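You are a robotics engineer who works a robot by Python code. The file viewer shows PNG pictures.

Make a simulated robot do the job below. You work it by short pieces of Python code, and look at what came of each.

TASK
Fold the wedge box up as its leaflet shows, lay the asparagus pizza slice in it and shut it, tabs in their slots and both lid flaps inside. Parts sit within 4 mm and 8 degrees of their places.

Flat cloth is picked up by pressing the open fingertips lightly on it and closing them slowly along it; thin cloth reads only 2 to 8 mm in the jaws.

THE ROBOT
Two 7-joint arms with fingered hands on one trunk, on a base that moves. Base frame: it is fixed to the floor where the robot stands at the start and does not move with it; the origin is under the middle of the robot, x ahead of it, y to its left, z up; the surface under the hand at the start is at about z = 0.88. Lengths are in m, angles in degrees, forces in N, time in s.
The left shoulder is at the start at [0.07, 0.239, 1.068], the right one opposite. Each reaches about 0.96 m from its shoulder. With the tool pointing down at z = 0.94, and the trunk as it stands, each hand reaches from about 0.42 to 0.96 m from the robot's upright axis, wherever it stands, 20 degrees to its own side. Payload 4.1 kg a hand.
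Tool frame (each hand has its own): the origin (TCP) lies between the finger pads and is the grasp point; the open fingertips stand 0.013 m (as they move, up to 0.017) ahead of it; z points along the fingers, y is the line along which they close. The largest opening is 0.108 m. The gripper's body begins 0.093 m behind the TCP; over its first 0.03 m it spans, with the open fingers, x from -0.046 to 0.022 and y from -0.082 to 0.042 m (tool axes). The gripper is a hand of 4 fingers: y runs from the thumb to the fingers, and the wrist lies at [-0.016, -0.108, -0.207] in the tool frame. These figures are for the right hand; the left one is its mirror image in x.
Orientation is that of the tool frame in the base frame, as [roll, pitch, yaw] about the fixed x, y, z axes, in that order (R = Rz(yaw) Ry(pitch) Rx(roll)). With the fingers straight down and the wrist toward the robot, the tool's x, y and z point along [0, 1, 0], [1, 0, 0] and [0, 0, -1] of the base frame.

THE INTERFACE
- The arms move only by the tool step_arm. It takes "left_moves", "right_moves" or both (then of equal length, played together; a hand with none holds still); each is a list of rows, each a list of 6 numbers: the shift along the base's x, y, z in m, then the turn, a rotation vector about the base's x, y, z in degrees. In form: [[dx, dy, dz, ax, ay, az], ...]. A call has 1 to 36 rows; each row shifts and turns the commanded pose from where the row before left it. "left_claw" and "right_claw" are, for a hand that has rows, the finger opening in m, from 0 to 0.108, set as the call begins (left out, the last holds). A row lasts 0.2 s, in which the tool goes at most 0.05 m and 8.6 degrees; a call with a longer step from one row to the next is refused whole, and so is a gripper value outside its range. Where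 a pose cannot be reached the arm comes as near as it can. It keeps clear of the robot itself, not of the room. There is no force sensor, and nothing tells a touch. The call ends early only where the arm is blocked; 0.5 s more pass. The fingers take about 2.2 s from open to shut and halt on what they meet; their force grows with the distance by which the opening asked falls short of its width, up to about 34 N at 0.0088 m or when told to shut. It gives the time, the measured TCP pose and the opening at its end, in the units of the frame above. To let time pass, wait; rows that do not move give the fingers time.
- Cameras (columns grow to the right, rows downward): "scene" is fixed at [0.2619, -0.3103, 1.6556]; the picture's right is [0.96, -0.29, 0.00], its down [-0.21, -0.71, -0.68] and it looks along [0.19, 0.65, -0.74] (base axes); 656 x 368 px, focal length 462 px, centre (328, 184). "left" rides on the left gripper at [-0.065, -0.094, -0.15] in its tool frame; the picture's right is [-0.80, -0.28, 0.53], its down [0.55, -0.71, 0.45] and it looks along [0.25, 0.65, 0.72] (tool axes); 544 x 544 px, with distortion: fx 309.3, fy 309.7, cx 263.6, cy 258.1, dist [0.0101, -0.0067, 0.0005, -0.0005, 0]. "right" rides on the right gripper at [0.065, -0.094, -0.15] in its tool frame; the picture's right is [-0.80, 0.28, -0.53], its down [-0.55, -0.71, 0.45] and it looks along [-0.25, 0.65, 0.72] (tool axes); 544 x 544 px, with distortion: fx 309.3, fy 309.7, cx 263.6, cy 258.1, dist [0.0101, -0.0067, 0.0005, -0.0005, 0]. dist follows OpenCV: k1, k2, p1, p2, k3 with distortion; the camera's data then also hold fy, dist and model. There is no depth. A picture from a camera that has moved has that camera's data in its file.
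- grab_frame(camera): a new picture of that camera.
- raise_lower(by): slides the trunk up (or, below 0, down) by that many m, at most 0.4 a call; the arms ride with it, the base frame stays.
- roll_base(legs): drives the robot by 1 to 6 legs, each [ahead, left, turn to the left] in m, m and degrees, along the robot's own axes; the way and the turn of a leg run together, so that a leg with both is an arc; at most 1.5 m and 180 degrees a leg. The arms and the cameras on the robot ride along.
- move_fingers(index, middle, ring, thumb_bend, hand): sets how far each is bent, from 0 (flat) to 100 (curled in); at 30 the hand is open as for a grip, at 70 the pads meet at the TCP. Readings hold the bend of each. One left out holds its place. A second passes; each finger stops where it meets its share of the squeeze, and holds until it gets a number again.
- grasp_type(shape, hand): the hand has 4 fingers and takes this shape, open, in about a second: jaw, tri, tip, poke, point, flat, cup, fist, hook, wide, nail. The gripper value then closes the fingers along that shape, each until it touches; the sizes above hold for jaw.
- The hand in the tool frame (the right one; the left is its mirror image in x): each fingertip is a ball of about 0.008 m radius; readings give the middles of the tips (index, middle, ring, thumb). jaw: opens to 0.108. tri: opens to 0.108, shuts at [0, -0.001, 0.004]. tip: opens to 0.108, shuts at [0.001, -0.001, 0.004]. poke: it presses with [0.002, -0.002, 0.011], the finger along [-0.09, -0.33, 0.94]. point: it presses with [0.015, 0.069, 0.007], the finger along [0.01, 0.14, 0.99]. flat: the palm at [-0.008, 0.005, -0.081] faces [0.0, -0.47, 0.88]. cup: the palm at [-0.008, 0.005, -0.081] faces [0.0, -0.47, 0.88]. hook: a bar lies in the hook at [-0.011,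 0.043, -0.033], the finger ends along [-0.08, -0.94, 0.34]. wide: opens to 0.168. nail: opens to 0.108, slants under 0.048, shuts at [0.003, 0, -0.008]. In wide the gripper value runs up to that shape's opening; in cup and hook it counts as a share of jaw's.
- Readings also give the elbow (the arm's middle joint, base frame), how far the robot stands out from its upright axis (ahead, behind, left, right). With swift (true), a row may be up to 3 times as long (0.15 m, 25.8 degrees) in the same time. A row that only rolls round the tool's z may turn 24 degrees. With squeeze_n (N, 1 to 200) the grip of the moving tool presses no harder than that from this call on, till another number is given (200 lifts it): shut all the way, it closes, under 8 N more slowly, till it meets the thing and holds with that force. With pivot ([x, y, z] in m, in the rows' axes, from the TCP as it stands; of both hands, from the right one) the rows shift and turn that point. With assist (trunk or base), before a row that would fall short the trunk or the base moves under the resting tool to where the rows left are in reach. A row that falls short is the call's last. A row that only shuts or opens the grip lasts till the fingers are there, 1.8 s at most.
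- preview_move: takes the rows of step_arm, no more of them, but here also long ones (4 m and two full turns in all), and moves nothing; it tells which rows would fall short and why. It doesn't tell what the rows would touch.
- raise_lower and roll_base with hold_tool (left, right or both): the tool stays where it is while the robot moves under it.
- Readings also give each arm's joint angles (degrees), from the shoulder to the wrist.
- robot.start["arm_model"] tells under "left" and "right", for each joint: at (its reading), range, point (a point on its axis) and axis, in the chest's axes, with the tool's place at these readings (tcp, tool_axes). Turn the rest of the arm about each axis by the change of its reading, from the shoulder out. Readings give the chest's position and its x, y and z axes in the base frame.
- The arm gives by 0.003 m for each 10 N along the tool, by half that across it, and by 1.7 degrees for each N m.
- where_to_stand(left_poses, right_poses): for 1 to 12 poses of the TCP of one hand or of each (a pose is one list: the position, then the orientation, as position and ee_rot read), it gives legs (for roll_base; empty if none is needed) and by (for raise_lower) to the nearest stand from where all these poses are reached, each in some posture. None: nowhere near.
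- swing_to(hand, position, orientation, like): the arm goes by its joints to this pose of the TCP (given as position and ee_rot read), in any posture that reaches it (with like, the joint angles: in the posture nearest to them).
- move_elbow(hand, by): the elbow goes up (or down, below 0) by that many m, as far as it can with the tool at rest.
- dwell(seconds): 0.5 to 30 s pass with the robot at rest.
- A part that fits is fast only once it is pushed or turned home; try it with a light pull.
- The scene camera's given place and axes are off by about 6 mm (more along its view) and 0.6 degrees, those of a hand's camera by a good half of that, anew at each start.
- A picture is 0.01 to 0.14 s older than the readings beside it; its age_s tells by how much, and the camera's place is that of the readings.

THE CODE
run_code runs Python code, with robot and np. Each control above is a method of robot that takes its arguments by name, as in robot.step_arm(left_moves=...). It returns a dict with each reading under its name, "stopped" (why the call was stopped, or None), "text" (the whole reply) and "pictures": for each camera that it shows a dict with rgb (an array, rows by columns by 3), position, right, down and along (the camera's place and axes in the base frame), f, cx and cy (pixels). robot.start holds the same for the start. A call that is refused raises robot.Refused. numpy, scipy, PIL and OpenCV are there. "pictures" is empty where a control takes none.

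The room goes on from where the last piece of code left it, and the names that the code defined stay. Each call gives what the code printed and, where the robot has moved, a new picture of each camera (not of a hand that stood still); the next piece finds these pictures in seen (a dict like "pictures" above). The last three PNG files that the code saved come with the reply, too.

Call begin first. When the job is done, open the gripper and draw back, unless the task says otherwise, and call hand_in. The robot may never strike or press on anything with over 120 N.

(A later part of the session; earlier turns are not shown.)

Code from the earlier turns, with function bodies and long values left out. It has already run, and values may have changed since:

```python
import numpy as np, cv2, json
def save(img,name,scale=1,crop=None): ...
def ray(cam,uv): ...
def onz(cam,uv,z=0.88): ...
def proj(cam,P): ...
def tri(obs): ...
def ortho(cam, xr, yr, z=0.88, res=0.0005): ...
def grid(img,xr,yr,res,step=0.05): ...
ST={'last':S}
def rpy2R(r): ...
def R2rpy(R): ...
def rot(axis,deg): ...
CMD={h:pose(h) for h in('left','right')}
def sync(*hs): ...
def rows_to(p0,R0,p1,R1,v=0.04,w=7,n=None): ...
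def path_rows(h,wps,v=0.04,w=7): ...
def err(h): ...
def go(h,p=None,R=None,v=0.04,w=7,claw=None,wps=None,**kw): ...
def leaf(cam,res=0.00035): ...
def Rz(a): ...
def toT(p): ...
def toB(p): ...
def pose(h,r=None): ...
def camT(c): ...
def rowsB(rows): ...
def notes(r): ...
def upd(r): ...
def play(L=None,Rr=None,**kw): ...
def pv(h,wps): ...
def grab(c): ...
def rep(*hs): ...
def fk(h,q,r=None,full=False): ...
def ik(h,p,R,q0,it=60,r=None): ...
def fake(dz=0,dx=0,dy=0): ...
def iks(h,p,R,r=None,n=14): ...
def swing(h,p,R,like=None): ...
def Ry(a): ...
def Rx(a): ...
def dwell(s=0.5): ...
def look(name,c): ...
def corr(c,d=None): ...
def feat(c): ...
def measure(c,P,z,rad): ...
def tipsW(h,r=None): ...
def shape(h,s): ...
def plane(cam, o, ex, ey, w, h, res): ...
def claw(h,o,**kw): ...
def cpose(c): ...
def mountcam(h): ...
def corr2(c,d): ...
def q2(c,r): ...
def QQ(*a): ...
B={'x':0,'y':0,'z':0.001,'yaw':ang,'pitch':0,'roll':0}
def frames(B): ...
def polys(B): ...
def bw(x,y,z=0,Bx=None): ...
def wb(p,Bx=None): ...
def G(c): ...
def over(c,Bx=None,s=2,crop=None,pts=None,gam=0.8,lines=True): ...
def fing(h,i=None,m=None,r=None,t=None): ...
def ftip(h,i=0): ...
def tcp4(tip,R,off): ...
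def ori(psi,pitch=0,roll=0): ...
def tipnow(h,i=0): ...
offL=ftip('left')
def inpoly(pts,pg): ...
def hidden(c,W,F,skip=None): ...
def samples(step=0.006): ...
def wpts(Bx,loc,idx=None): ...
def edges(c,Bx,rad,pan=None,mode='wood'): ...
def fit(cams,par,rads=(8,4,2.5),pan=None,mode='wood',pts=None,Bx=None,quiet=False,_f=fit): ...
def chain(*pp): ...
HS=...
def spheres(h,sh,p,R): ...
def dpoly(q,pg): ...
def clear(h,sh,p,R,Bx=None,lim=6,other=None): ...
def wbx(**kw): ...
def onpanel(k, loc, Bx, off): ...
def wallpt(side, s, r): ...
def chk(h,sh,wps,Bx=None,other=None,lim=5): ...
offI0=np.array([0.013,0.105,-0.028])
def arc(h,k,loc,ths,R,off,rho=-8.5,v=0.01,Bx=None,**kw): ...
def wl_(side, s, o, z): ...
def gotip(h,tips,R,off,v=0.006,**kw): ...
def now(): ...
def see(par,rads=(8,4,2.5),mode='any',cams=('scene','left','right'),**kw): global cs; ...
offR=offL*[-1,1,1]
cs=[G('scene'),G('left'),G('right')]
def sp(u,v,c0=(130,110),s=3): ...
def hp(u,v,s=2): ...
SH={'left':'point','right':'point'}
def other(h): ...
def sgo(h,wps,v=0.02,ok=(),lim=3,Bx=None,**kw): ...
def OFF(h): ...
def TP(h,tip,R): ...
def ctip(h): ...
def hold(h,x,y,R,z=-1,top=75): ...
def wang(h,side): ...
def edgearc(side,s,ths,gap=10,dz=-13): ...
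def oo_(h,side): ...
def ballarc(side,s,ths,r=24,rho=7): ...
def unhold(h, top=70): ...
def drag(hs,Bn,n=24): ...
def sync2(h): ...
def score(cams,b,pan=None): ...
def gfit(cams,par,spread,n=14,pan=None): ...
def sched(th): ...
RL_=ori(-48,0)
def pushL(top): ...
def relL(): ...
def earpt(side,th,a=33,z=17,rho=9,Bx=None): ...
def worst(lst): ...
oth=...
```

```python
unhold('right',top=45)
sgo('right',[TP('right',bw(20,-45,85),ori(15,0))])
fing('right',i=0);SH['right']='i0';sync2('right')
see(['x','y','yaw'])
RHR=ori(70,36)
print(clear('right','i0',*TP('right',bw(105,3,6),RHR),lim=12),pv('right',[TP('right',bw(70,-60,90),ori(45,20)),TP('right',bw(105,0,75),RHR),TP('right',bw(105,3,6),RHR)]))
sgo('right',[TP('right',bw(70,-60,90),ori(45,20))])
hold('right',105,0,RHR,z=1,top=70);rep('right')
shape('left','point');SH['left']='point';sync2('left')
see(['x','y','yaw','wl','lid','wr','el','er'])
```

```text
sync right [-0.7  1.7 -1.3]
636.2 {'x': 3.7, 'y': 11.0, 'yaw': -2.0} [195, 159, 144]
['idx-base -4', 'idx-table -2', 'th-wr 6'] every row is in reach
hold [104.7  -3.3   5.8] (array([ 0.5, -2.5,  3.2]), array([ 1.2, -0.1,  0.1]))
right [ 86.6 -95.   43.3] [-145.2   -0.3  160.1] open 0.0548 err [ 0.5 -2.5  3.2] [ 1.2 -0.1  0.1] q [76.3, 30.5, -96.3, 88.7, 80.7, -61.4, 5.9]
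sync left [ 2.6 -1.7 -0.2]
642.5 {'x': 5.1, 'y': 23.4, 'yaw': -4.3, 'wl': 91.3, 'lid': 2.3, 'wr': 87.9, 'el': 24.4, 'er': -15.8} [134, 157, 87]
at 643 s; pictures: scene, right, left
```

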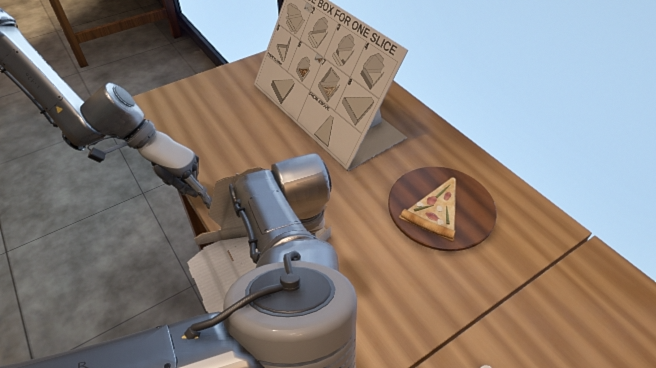

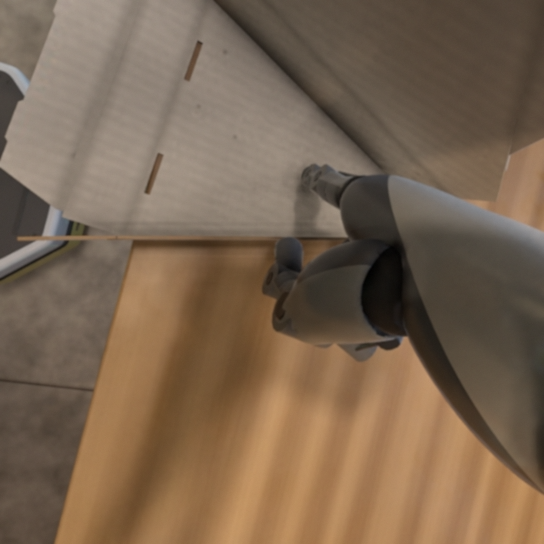

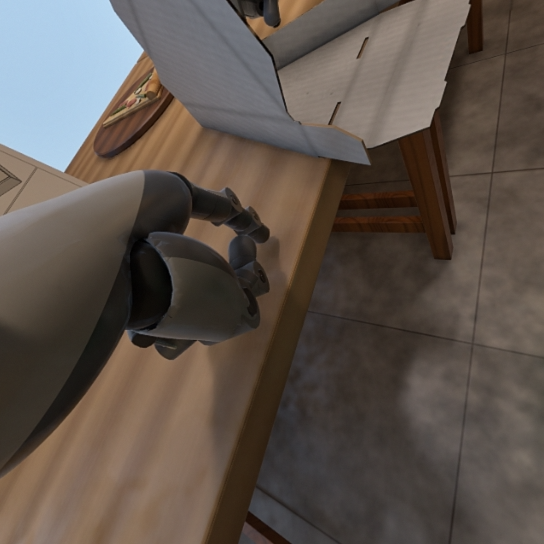

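```python
B.update(el=4,er=0,wl=94,lid=-2,wr=90)
gfit(cs,['x','y','yaw','wl','lid'],dict(x=0.006,y=0.01,yaw=3,wl=4),n=6)
print(wb(tipnow('right')),clear('right','i0',*pose('right'),lim=25))
save(over(cs[2]),'a.png');save(over(cs[1]),'b.png')
```

```text
{'x': 5.2, 'y': 23.3, 'yaw': -4.3, 'wl': 94.0, 'lid': -3.6} [138, 176, 79]
[103.   -5.1   5.6] ['idx-base -5', 'idx-wr 21', 'idx-table -3', 'th-wr 4']
at 643 s; pictures: a.png, b.png
```

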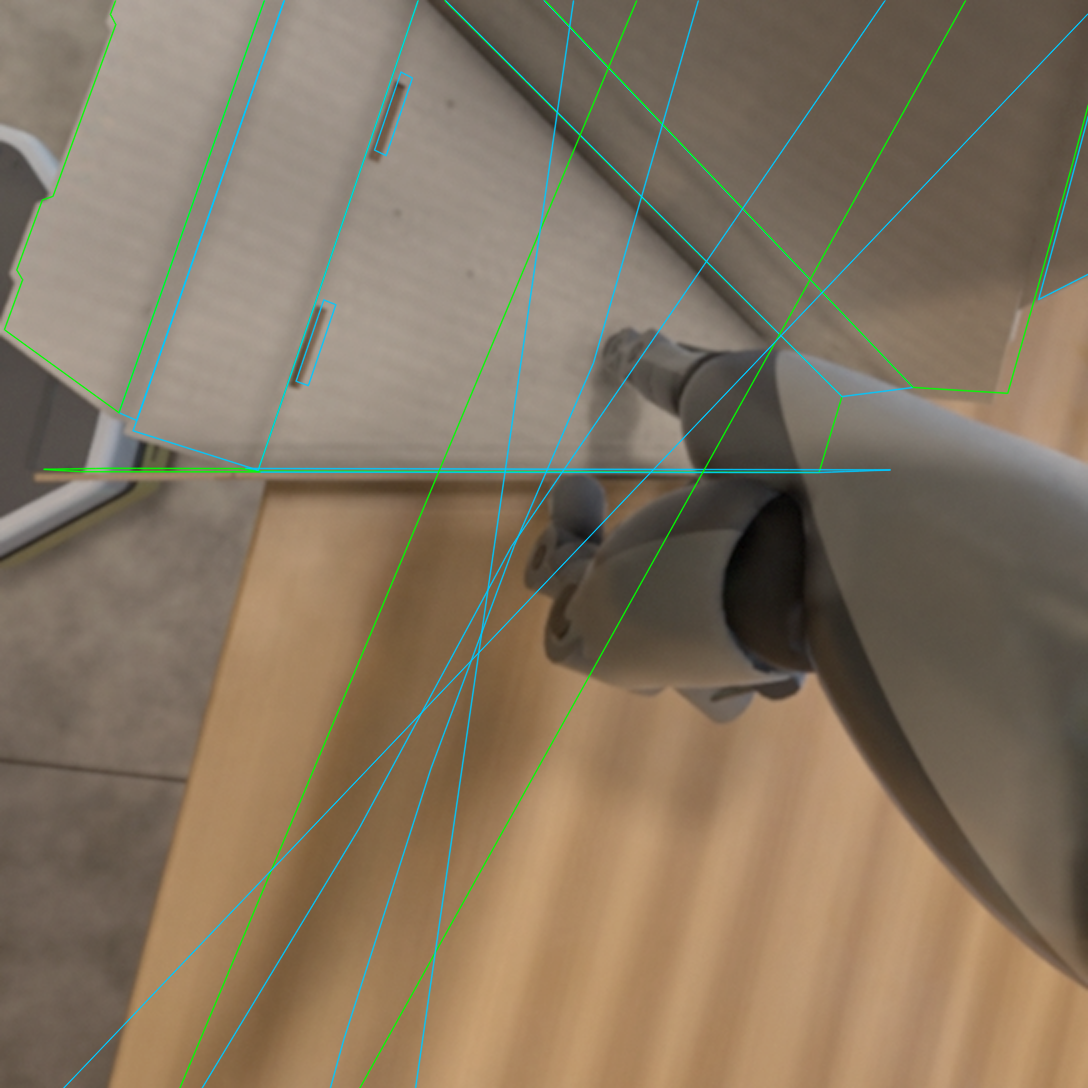

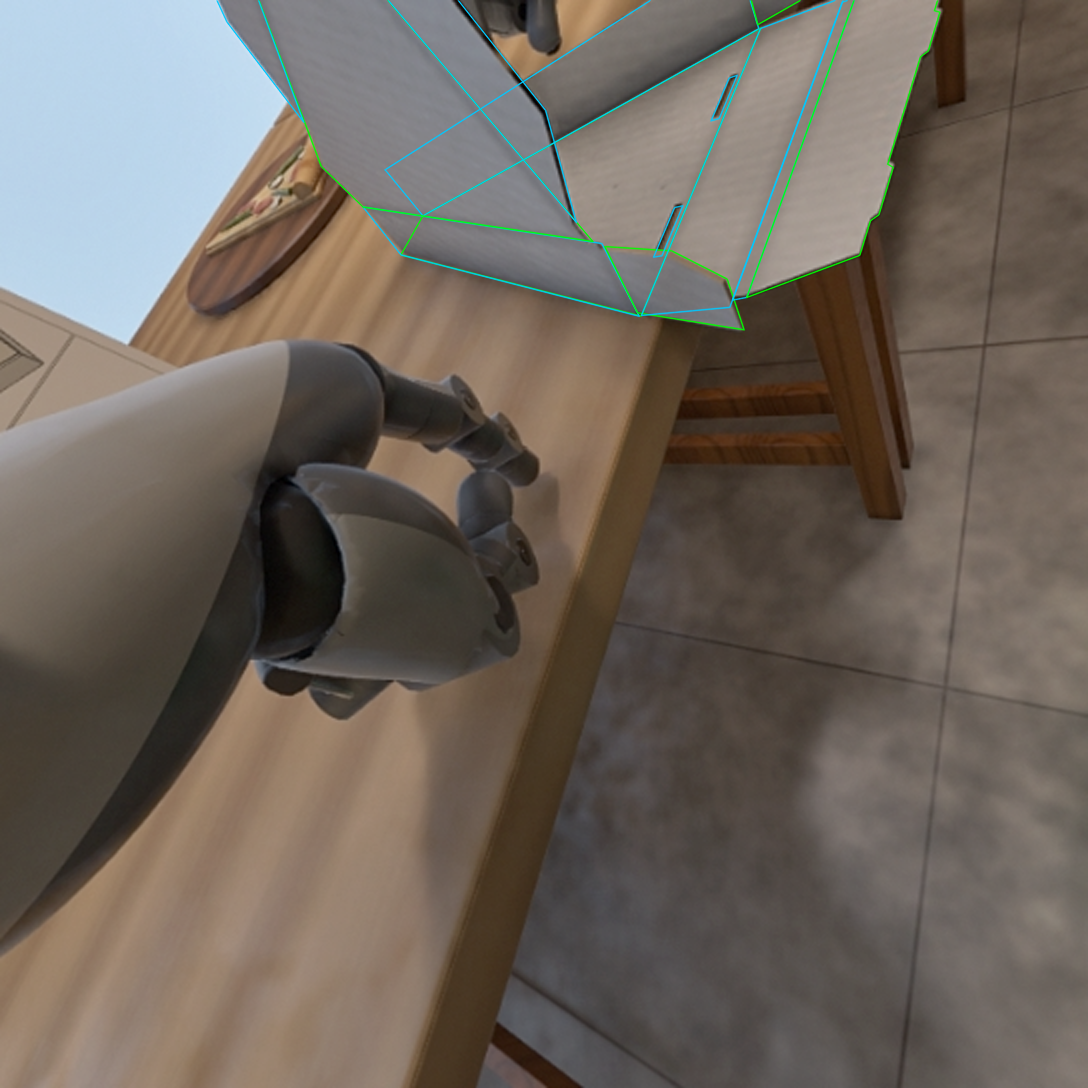

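```python
_proj=proj
def proj(cam,P):
    uv=_proj(cam,P);P=np.array(P,float).reshape(-1,3)-cam['position'];z=P@cam['along']
    bad=(z<0.01)|(np.hypot(P@cam['right'],P@cam['down'])>1.8*z);uv[bad]=-9999;return uv
def see(par,rads=(8,4,2.5),mode='any',cams=('scene','left','right'),**kw):
    global cs
    cs=[G(c) for c in cams];print(now(),end=' ');fit(cs,par,rads=rads,mode=mode,**kw);return cs
RE=ori(-12,3)
sgo('left',[TP('left',bw(-90,150,70),ori(-25,0)),TP('left',bw(-70,-40,70),RE),TP('left',earpt(-1,-20,z=60)[0],RE),TP('left',earpt(-1,-20,z=19)[0],RE)],v=0.03)
see(['x','y','yaw','er','wr'])
def eararc(side,ths,R,**k): return [TP('left',earpt(side,t,z=19,**k)[0],R) for t in ths]
go('left',wps=eararc(-1,np.arange(-10,91,10),RE),v=0.006);B['er']=85
see(['x','y','yaw','er','wr'],rads=(14,8,4,2.5));print(ftip('left'))
go('left',wps=eararc(-1,np.arange(100,151,10),RE),v=0.005);B['er']=148
see(['x','y','yaw','er','wr'],rads=(14,8,4,2.5));print(ftip('left'));save(over(cs[2],crop=(0,0,300,300),s=3),'a.png')
go('left',wps=eararc(-1,np.arange(140,59,-10),RE),v=0.005);B['er']=105
see(['x','y','yaw','er','wr'],rads=(14,8,4,2.5));save(over(cs[2],crop=(0,0,300,300),s=3),'b.png')
```

```text
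646.5 {'x': 0.9, 'y': 25.3, 'yaw': -6.4, 'er': -1.1, 'wr': 90.5} [127, 93, 75]
650.7 {'x': 0.1, 'y': 37.0, 'yaw': -9.4, 'er': 72.8, 'wr': 85.9} [107, 52, 23]
[-0.0149  0.0669  0.0006]
654.4 {'x': 4.6, 'y': 29.2, 'yaw': -8.4, 'er': 126.0, 'wr': 89.6} [82, 42, 23]
[-0.0149  0.0669  0.0006]
659.2 {'x': 5.0, 'y': 32.3, 'yaw': -9.8, 'er': 118.6, 'wr': 75.1} [81, 71, 15]
at 659 s; pictures: scene, right, left, a.png, b.png
```

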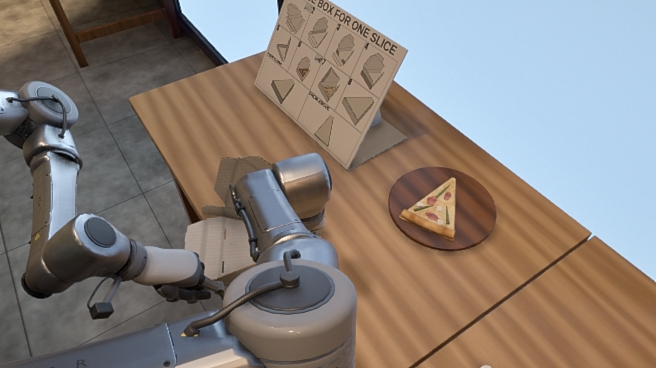

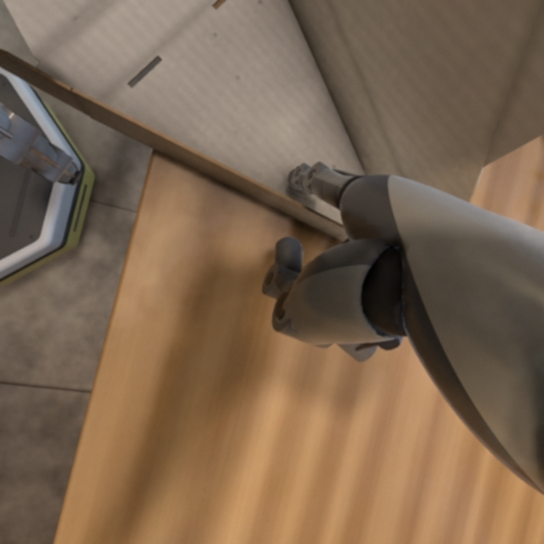

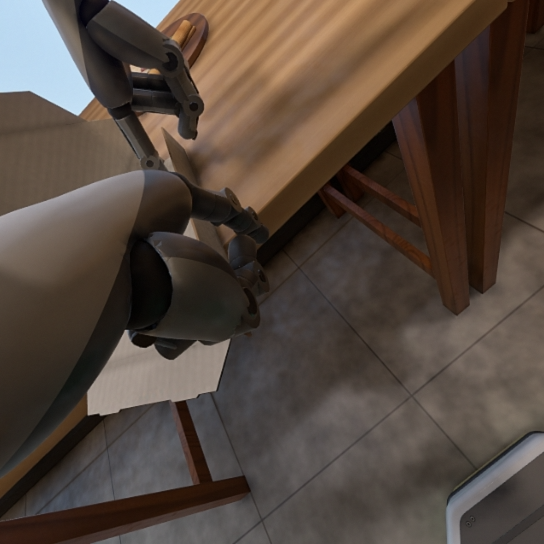

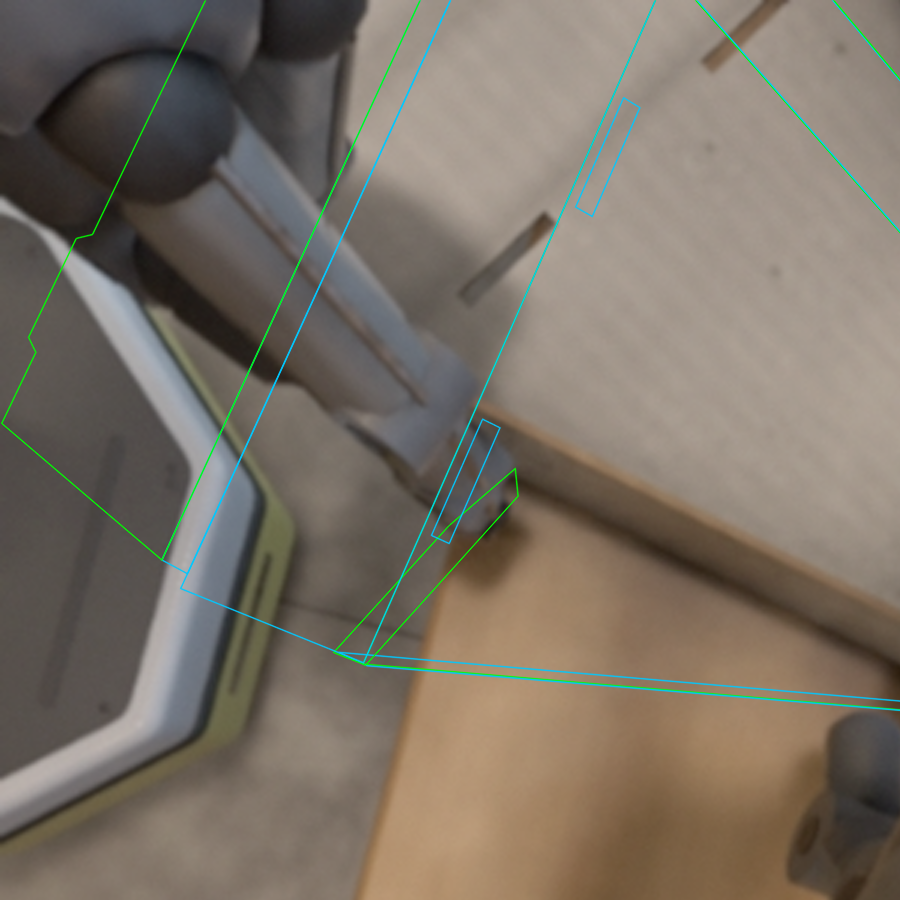

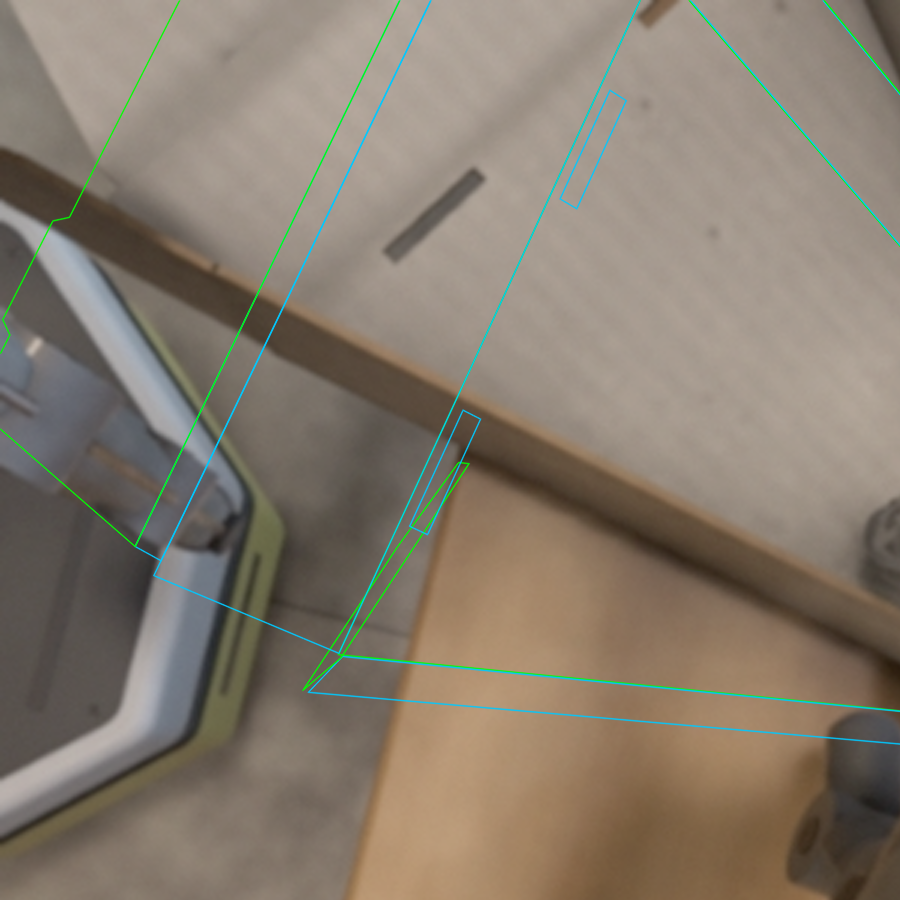

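```python
print(err('right'),ftip('right'))
go('left',CMD['left'][0]+[-0.02,-0.01,0.0],v=0.01)
go('left',wps=[(CMD['left'][0]+[-0.02,0,0.07],None),([-0.10,0.16,0.12],ori(-25,0))],v=0.03)
cs=[G('scene'),G('left'),G('right')]
B.update(er=0,wr=90,x=0.02,y=0.075,yaw=-30)
gfit(cs,['x','y','yaw'],dict(x=0.015,y=0.015,yaw=6),n=10)
fit(cs,['x','y','yaw','wr','wl','lid','er','el'],mode='any',rads=(6,3))
print(wb(tipnow('right')));save(over(cs[2]),'a.png');save(over(cs[1]),'b.png')
```

```text
(array([ 1.4, -2.5,  2.4]), array([ 1.2, -0.4,  0.1])) [ 0.0166  0.1045 -0.0266]
{'x': 6.7, 'y': 93.7, 'yaw': -27.6} [127, 148, 16]
{'x': 6.3, 'y': 92.7, 'yaw': -28.0, 'wr': 91.4, 'wl': 87.5, 'lid': 0.5, 'er': 2.2, 'el': 17.3} [134, 179, 19]
[123.6 -19.4   7.3]
at 663 s; pictures: scene, right, left, a.png, b.png
```

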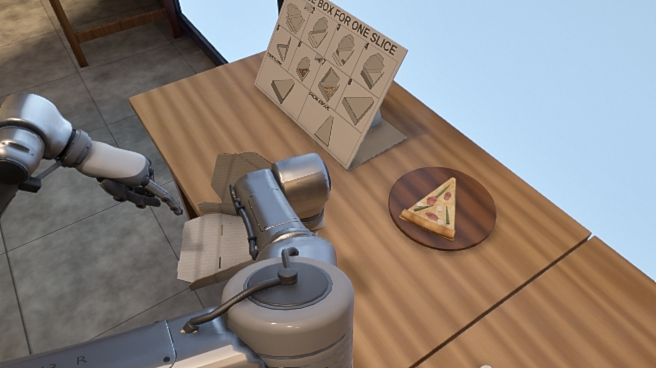

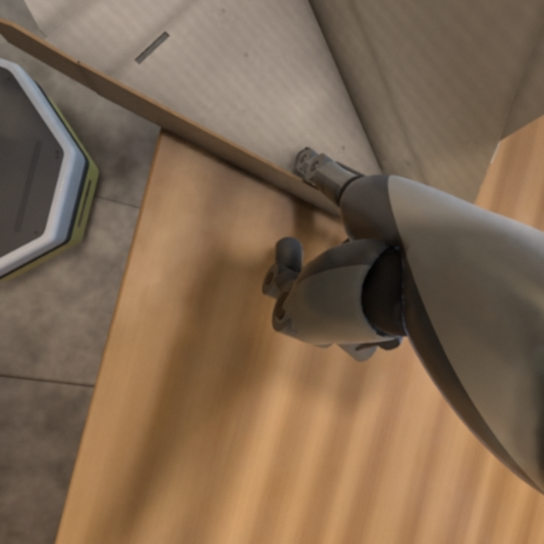

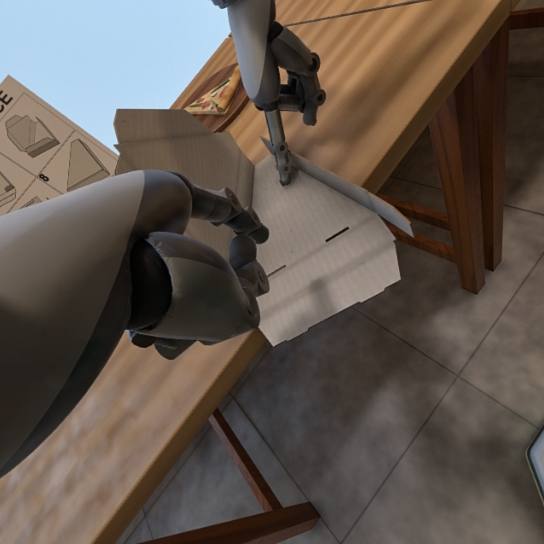

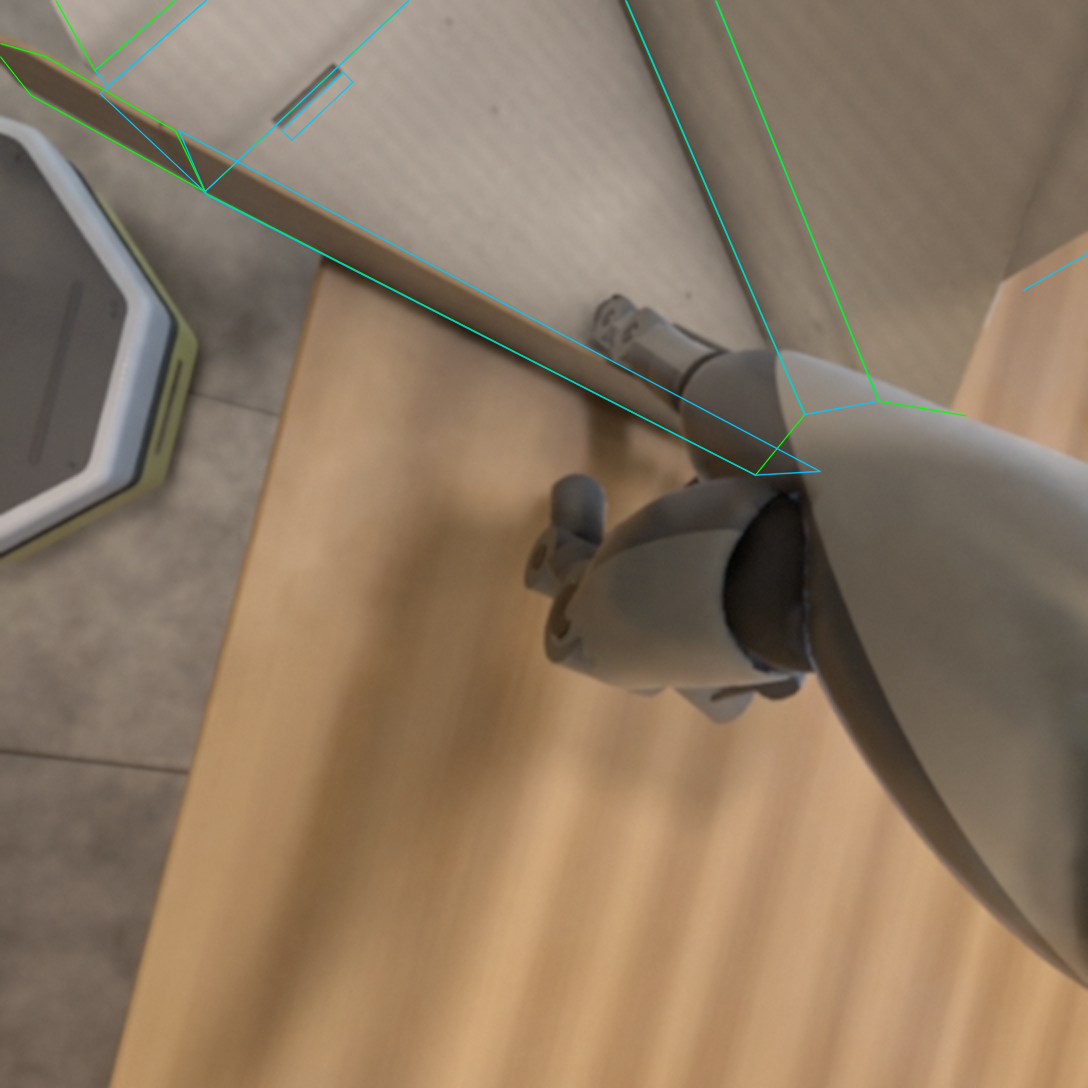

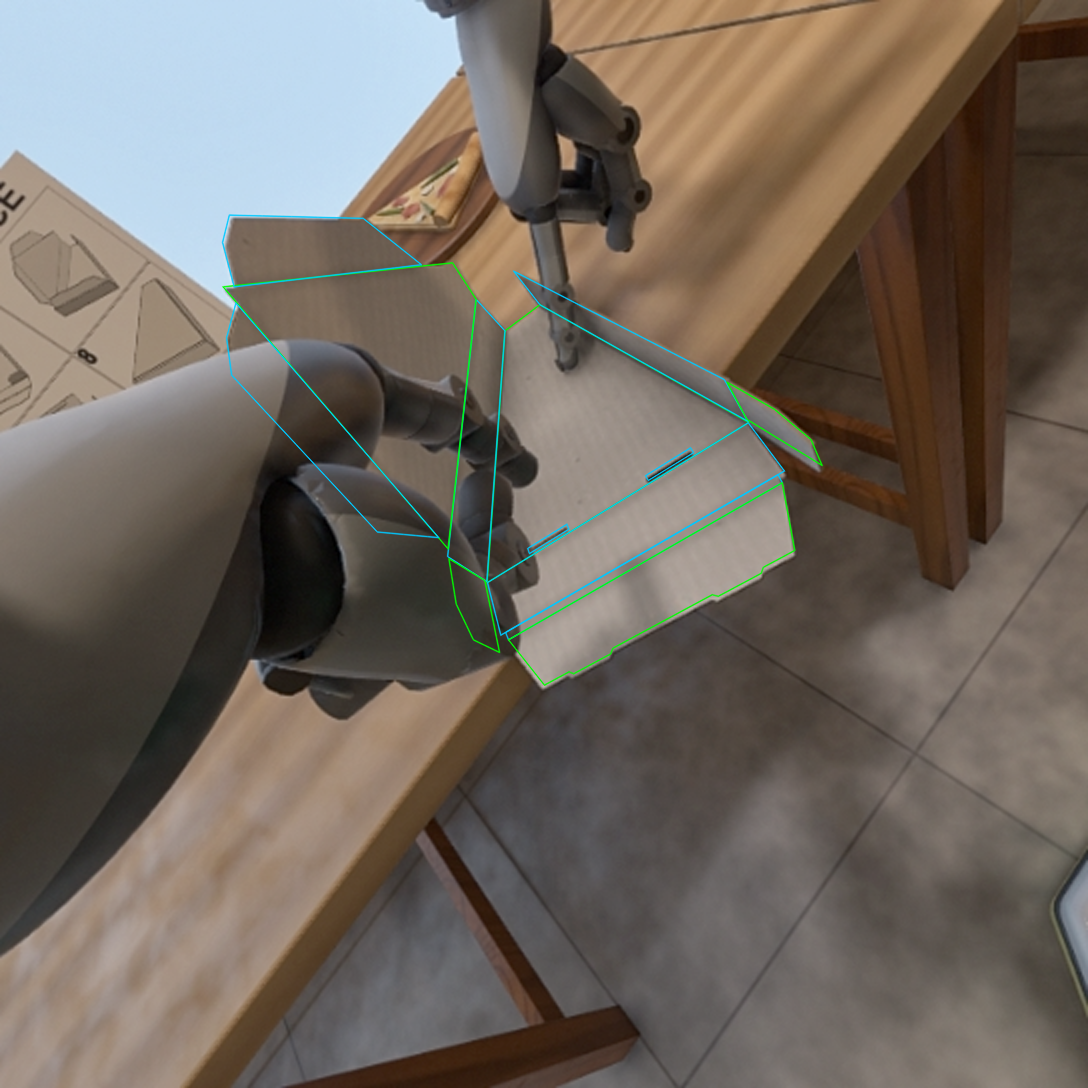

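```python
def jawmodel(o):
    k=np.interp(o,[0,0.03,0.108],[0,1,2]);I=lambda *a:float(np.interp(k,[0,1,2],a))
    f=lambda x,dz,dy:chain((x,35-dy,-85,10),(x,I(31,48,56)-dy,I(-32,-31,-33)+dz,10),(x,I(16,38,64),I(-5,-4,-8)+dz,9),(x,I(5,22,61),4.5+dz,8))
    return dict(idx=np.vstack([f(8.5,0,0),f(-10,0,0),f(-27,-5,8)]),th=chain((5,-28,-105,17),(3,I(-28,-28,-36),-75,17),(1,I(-28,-28,-44),-50,13),(I(2,0,-4),I(-17,-35,-57),-15,10),(I(2,-1,-7),I(-7,-23,-61),3,8)))
for o in(0,0.01,0.02,0.03,0.04,0.05,0.06,0.08,0.108): HS['jaw%d'%round(o*1000)]=jawmodel(o)
def OFF(h): return {'point':offR,'i0':offI0,'poke':np.array([0.002,0.001,0.003])}.get(SH[h],np.zeros(3))*([-1,1,1] if h=='left' else [1,1,1])
B.update(el=4)
go('right',CMD['right'][0]+[0,0,0.012],v=0.004);go('right',CMD['right'][0]+[0,0,0.04],v=0.015)
sgo('right',[TP('right',wl_(-1,95,30,90),ori(78,10))]);sync2('right')
print(clear('right','jaw108',*CMD['right'],lim=15))
shape('right','jaw');claw('right',0.03);SH['right']='jaw30'
RG=ori(B['yaw']+108.8,0)
sgo('right',[(wl_(-1,95,0,70),RG)]);sync2('right')
cs=[G('scene'),G('left'),G('right')]
gfit(cs,['x','y','yaw'],dict(x=0.008,y=0.008,yaw=3),n=4)
fit(cs,['x','y','yaw','wr','wl'],mode='any',rads=(6,3));rep('right')
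save(over(cs[2],pts=tipsW('right')),'a.png')
```

```text
sync right [-1.3 -3.1  0.3]
[]
sync right [-0.1  1.6 -0.6]
{'x': 0.9, 'y': 81.1, 'yaw': -28.3} [88, 159, 70]
{'x': 1.0, 'y': 81.3, 'yaw': -28.2, 'wr': 90.3, 'wl': 87.7} [89, 159, 70]
right [60.8  3.1 69.9] [-179.9   -0.2  170.7] open 0.0318 err [ 0.  -0.4  0.5] [-0.  0.  0.] q [66.3, 37.9, -87.1, 102.3, 69.8, -35.3, 0.3]
at 675 s; pictures: scene, right, a.png
```

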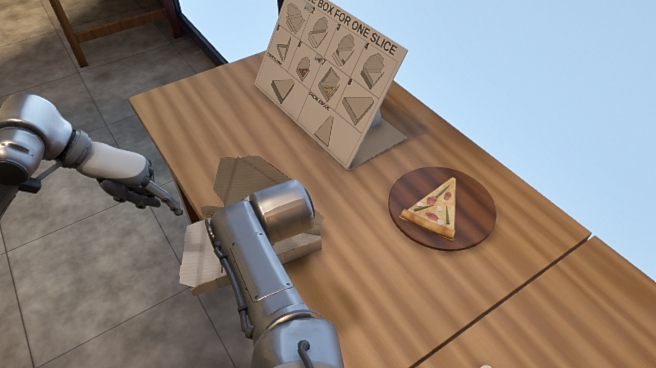

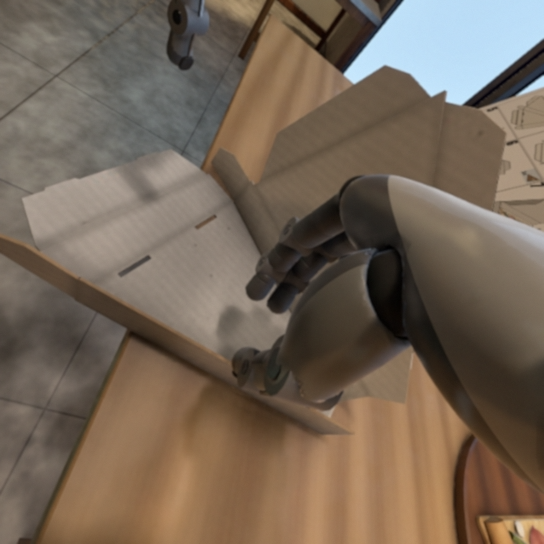

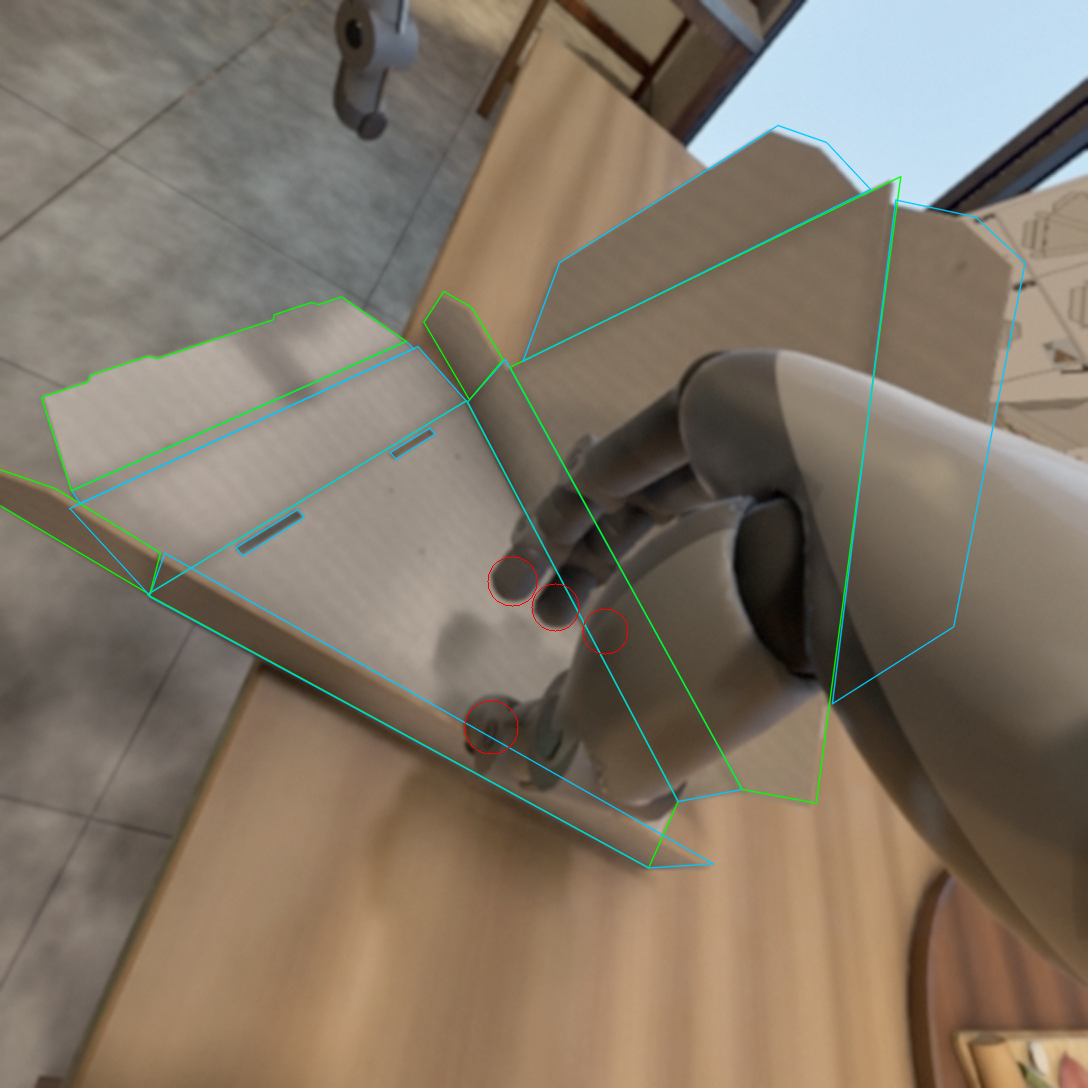

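```python
RG=ori(B['yaw']+108.8,0)
sgo('right',[(wl_(-1,92,0,16),RG)],v=0.012,ok=('idx-base','idx-table','th-table'))
print(err('right'))
r=claw('right',0.0,squeeze_n=15);dwell(1);SH['right']='jaw0';print(ST['last']['right_opening'],ST['last']['right_fingertips'],err('right'))
see(['x','y','yaw','wr','wl'])
save(over(cs[1],pts=tipsW('right')),'a.png')
```

```text
(array([ 1.9, -1.2, -0.8]), array([-0.3, -0.1,  0.1]))
0.0002 [[0.0082, 0.0048, 0.0032], [-0.009, 0.0034, 0.0038], [-0.0281, -0.0003, -0.0004], [0.0016, -0.0086, 0.0027]] (array([ 1.7, -1.3, -0.6]), array([-0.2, -0.1, -0. ]))
679.0 {'x': 5.3, 'y': 82.8, 'yaw': -26.0, 'wr': 83.8, 'wl': 91.3} [58, 84, 50]
at 679 s; pictures: scene, right, a.png
```

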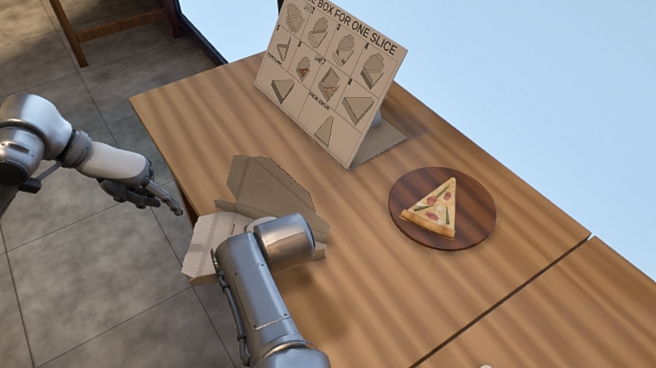

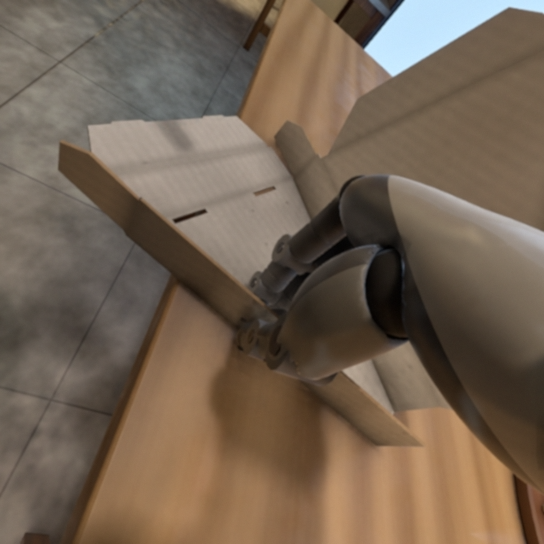

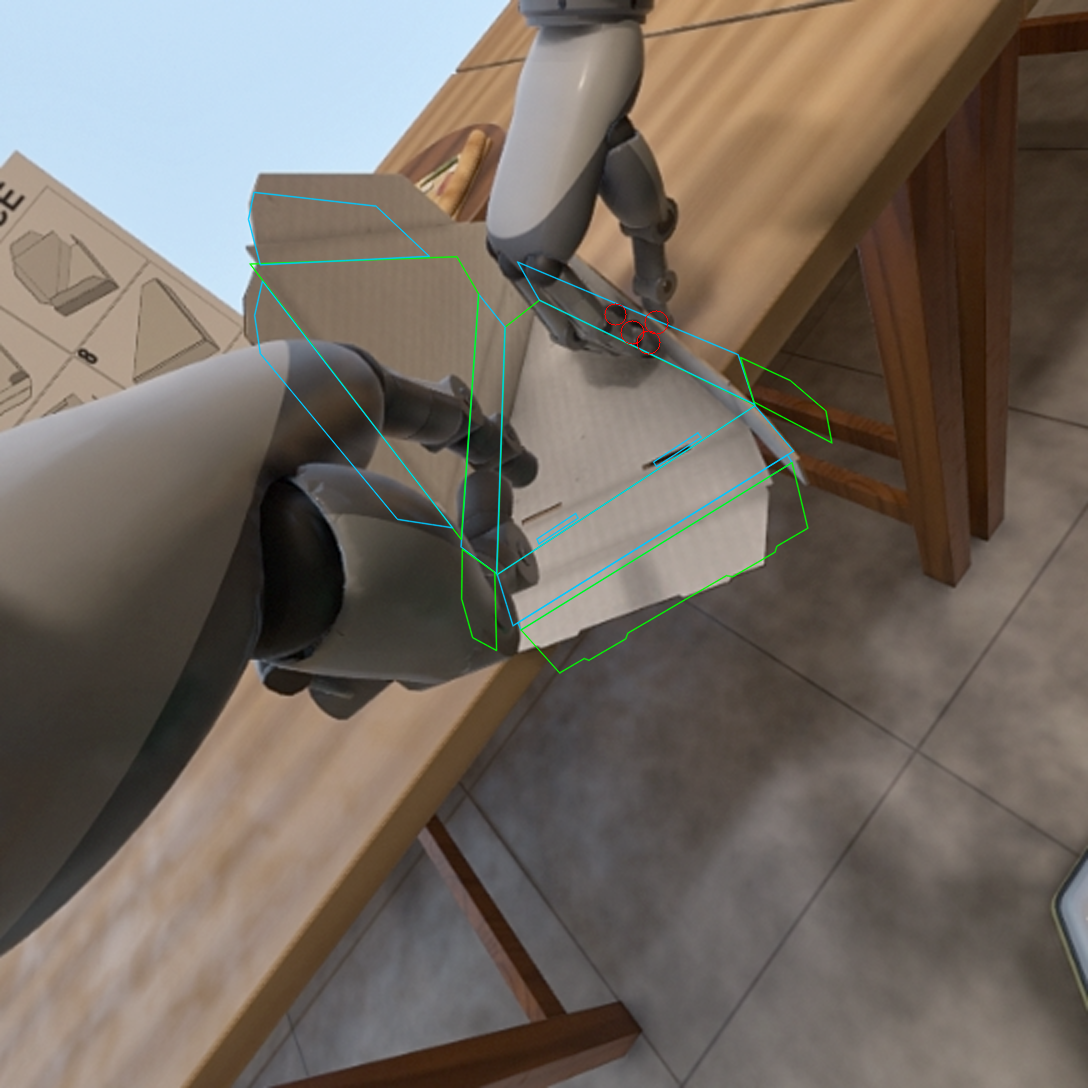

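```python
s_,l_,r_=cs
B.update(wr=90,wl=88)
pts=[(r_,'wr',2,(421,445)),(r_,'wr',3,(378,444)),(r_,'wr',1,(140,197)),(r_,'er',1,(59,168)),(r_,'er',2,(60,141)),(r_,'ri',10,(89,125)),(r_,'ri',1,(237,116)),(l_,'ri',10,hp(764,563)),(l_,'fs',2,hp(404,174)),(l_,'fs',3,hp(259,173)),(l_,'lid',3,hp(246,247))]
par=['x','y','z','yaw','pitch','roll']
fit([],par+['wr','wl'],pts=pts);fit(cs,par+['wr','wl'],mode='any',rads=(5,2.5))
print({k:np.round(v[:,2]*1000).tolist() for k,v in polys(B).items() if k in('base','ri')})
save(over(cs[1]),'a.png');save(over(cs[2]),'b.png')
```

```text
{'x': 17.0, 'y': 87.5, 'z': 0.3, 'yaw': -38.0, 'pitch': 0.1, 'roll': -0.1, 'wr': 88.0, 'wl': 88.7} []
{'x': 16.2, 'y': 85.1, 'z': 1.9, 'yaw': -37.4, 'pitch': 0.2, 'roll': -0.4, 'wr': 90.8, 'wl': 88.1} [106, 167, 92]
{'base': [1.0, 3.0, 1.0, 1.0], 'ri': [2.0, 2.0, 2.0, 2.0, 2.0, 2.0, 2.0, 2.0, 3.0, 3.0, 3.0, 3.0]}
at 679 s; pictures: a.png, b.png
```

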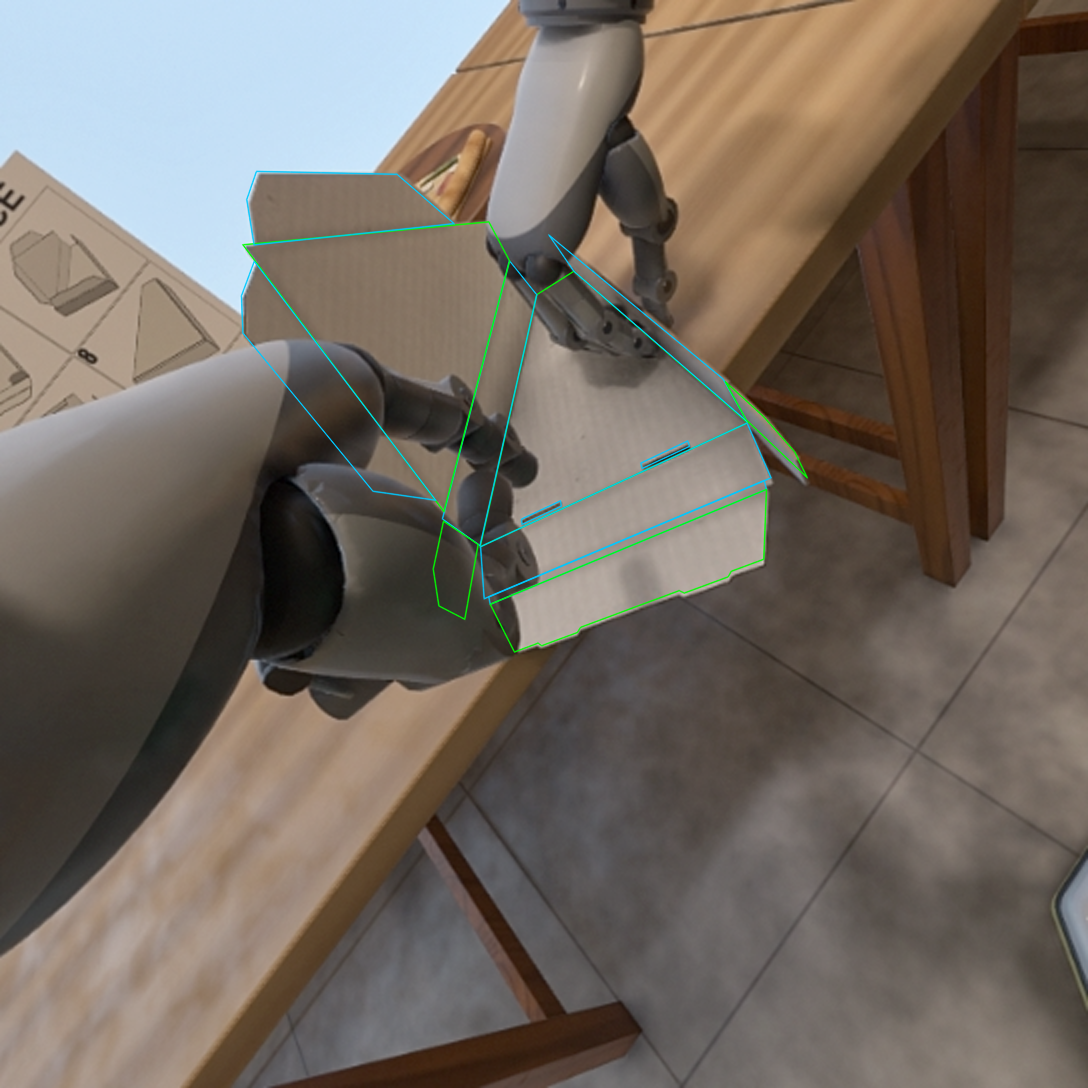

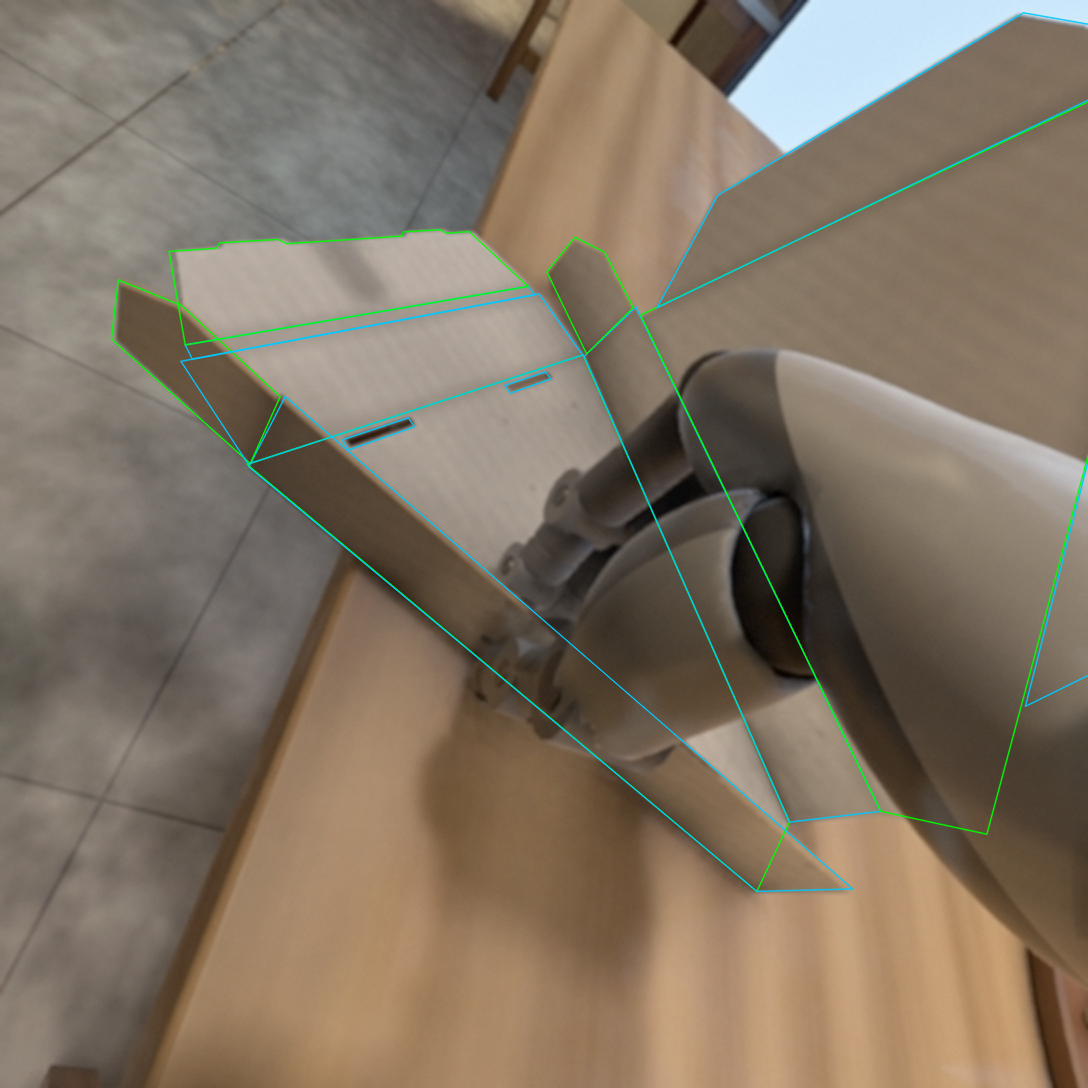

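```python
B.update(z=0.001,pitch=0,roll=0)
def steer(h,Bn,v=0.005,w=2):
    p,R=CMD[h];loc=wb(p);b=wbx(**Bn);q=bw(*loc,Bx=b);q[2]=p[2]
    go(h,q,Rz(b['yaw']-B['yaw'])@R,v=v,w=w);B.update(Bn)
steer('right',dict(x=0.02,y=0.05,yaw=-24))
go('right',CMD['right'][0]+[0,0,-0.002]);rep('right')
see(['x','y','yaw','wr','wl'],rads=(14,8,4,2.5))
RE=ori(B['yaw']-5,3)
sgo('left',[TP('left',bw(-90,60,80),RE),TP('left',earpt(-1,-25,z=60)[0],RE),TP('left',earpt(-1,-25,z=19)[0],RE)],v=0.03);sync2('left')
see(['x','y','yaw','er','wr'],cams=('left','right'))
go('left',wps=eararc(-1,np.arange(-10,41,10),RE,a=36),v=0.005);B['er']=30
see(['x','y','yaw','er','wr'],rads=(14,8,4,2.5),cams=('left','right'));print(ftip('left'),ST['last']['right_fingertips'])
save(over(cs[1],pts=tipsW('left')[:1]),'a.png')
```

```text
right [ 78.4 -34.2  15.2] [ 179.9   -0.1 -175.8] open 0.0002 err [ 1.4 -0.6  1.2] [0.1 0.1 0.2] q [65.3, 35.8, -87.2, 89.5, 96.7, -36.3, -39.6]
681.6 {'x': 18.3, 'y': 50.2, 'yaw': -24.6, 'wr': 91.9, 'wl': 87.6} [80, 189, 102]
sync left [-0.7 -1.4 -0.1]
684.8 {'x': 17.8, 'y': 49.3, 'yaw': -24.4, 'er': -1.4, 'wr': 93.2} [78, 97]
687.9 {'x': 17.3, 'y': 49.7, 'yaw': -24.6, 'er': 30.7, 'wr': 116.7} [129, 87]
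[-0.0149  0.0671 -0.0011] [[0.0071, 0.0045, 0.0023], [-0.009, 0.0034, 0.0038], [-0.0272, 0.0013, -0.0004], [0.0004, -0.0093, 0.0029]]
at 688 s; pictures: scene, right, left, a.png
```

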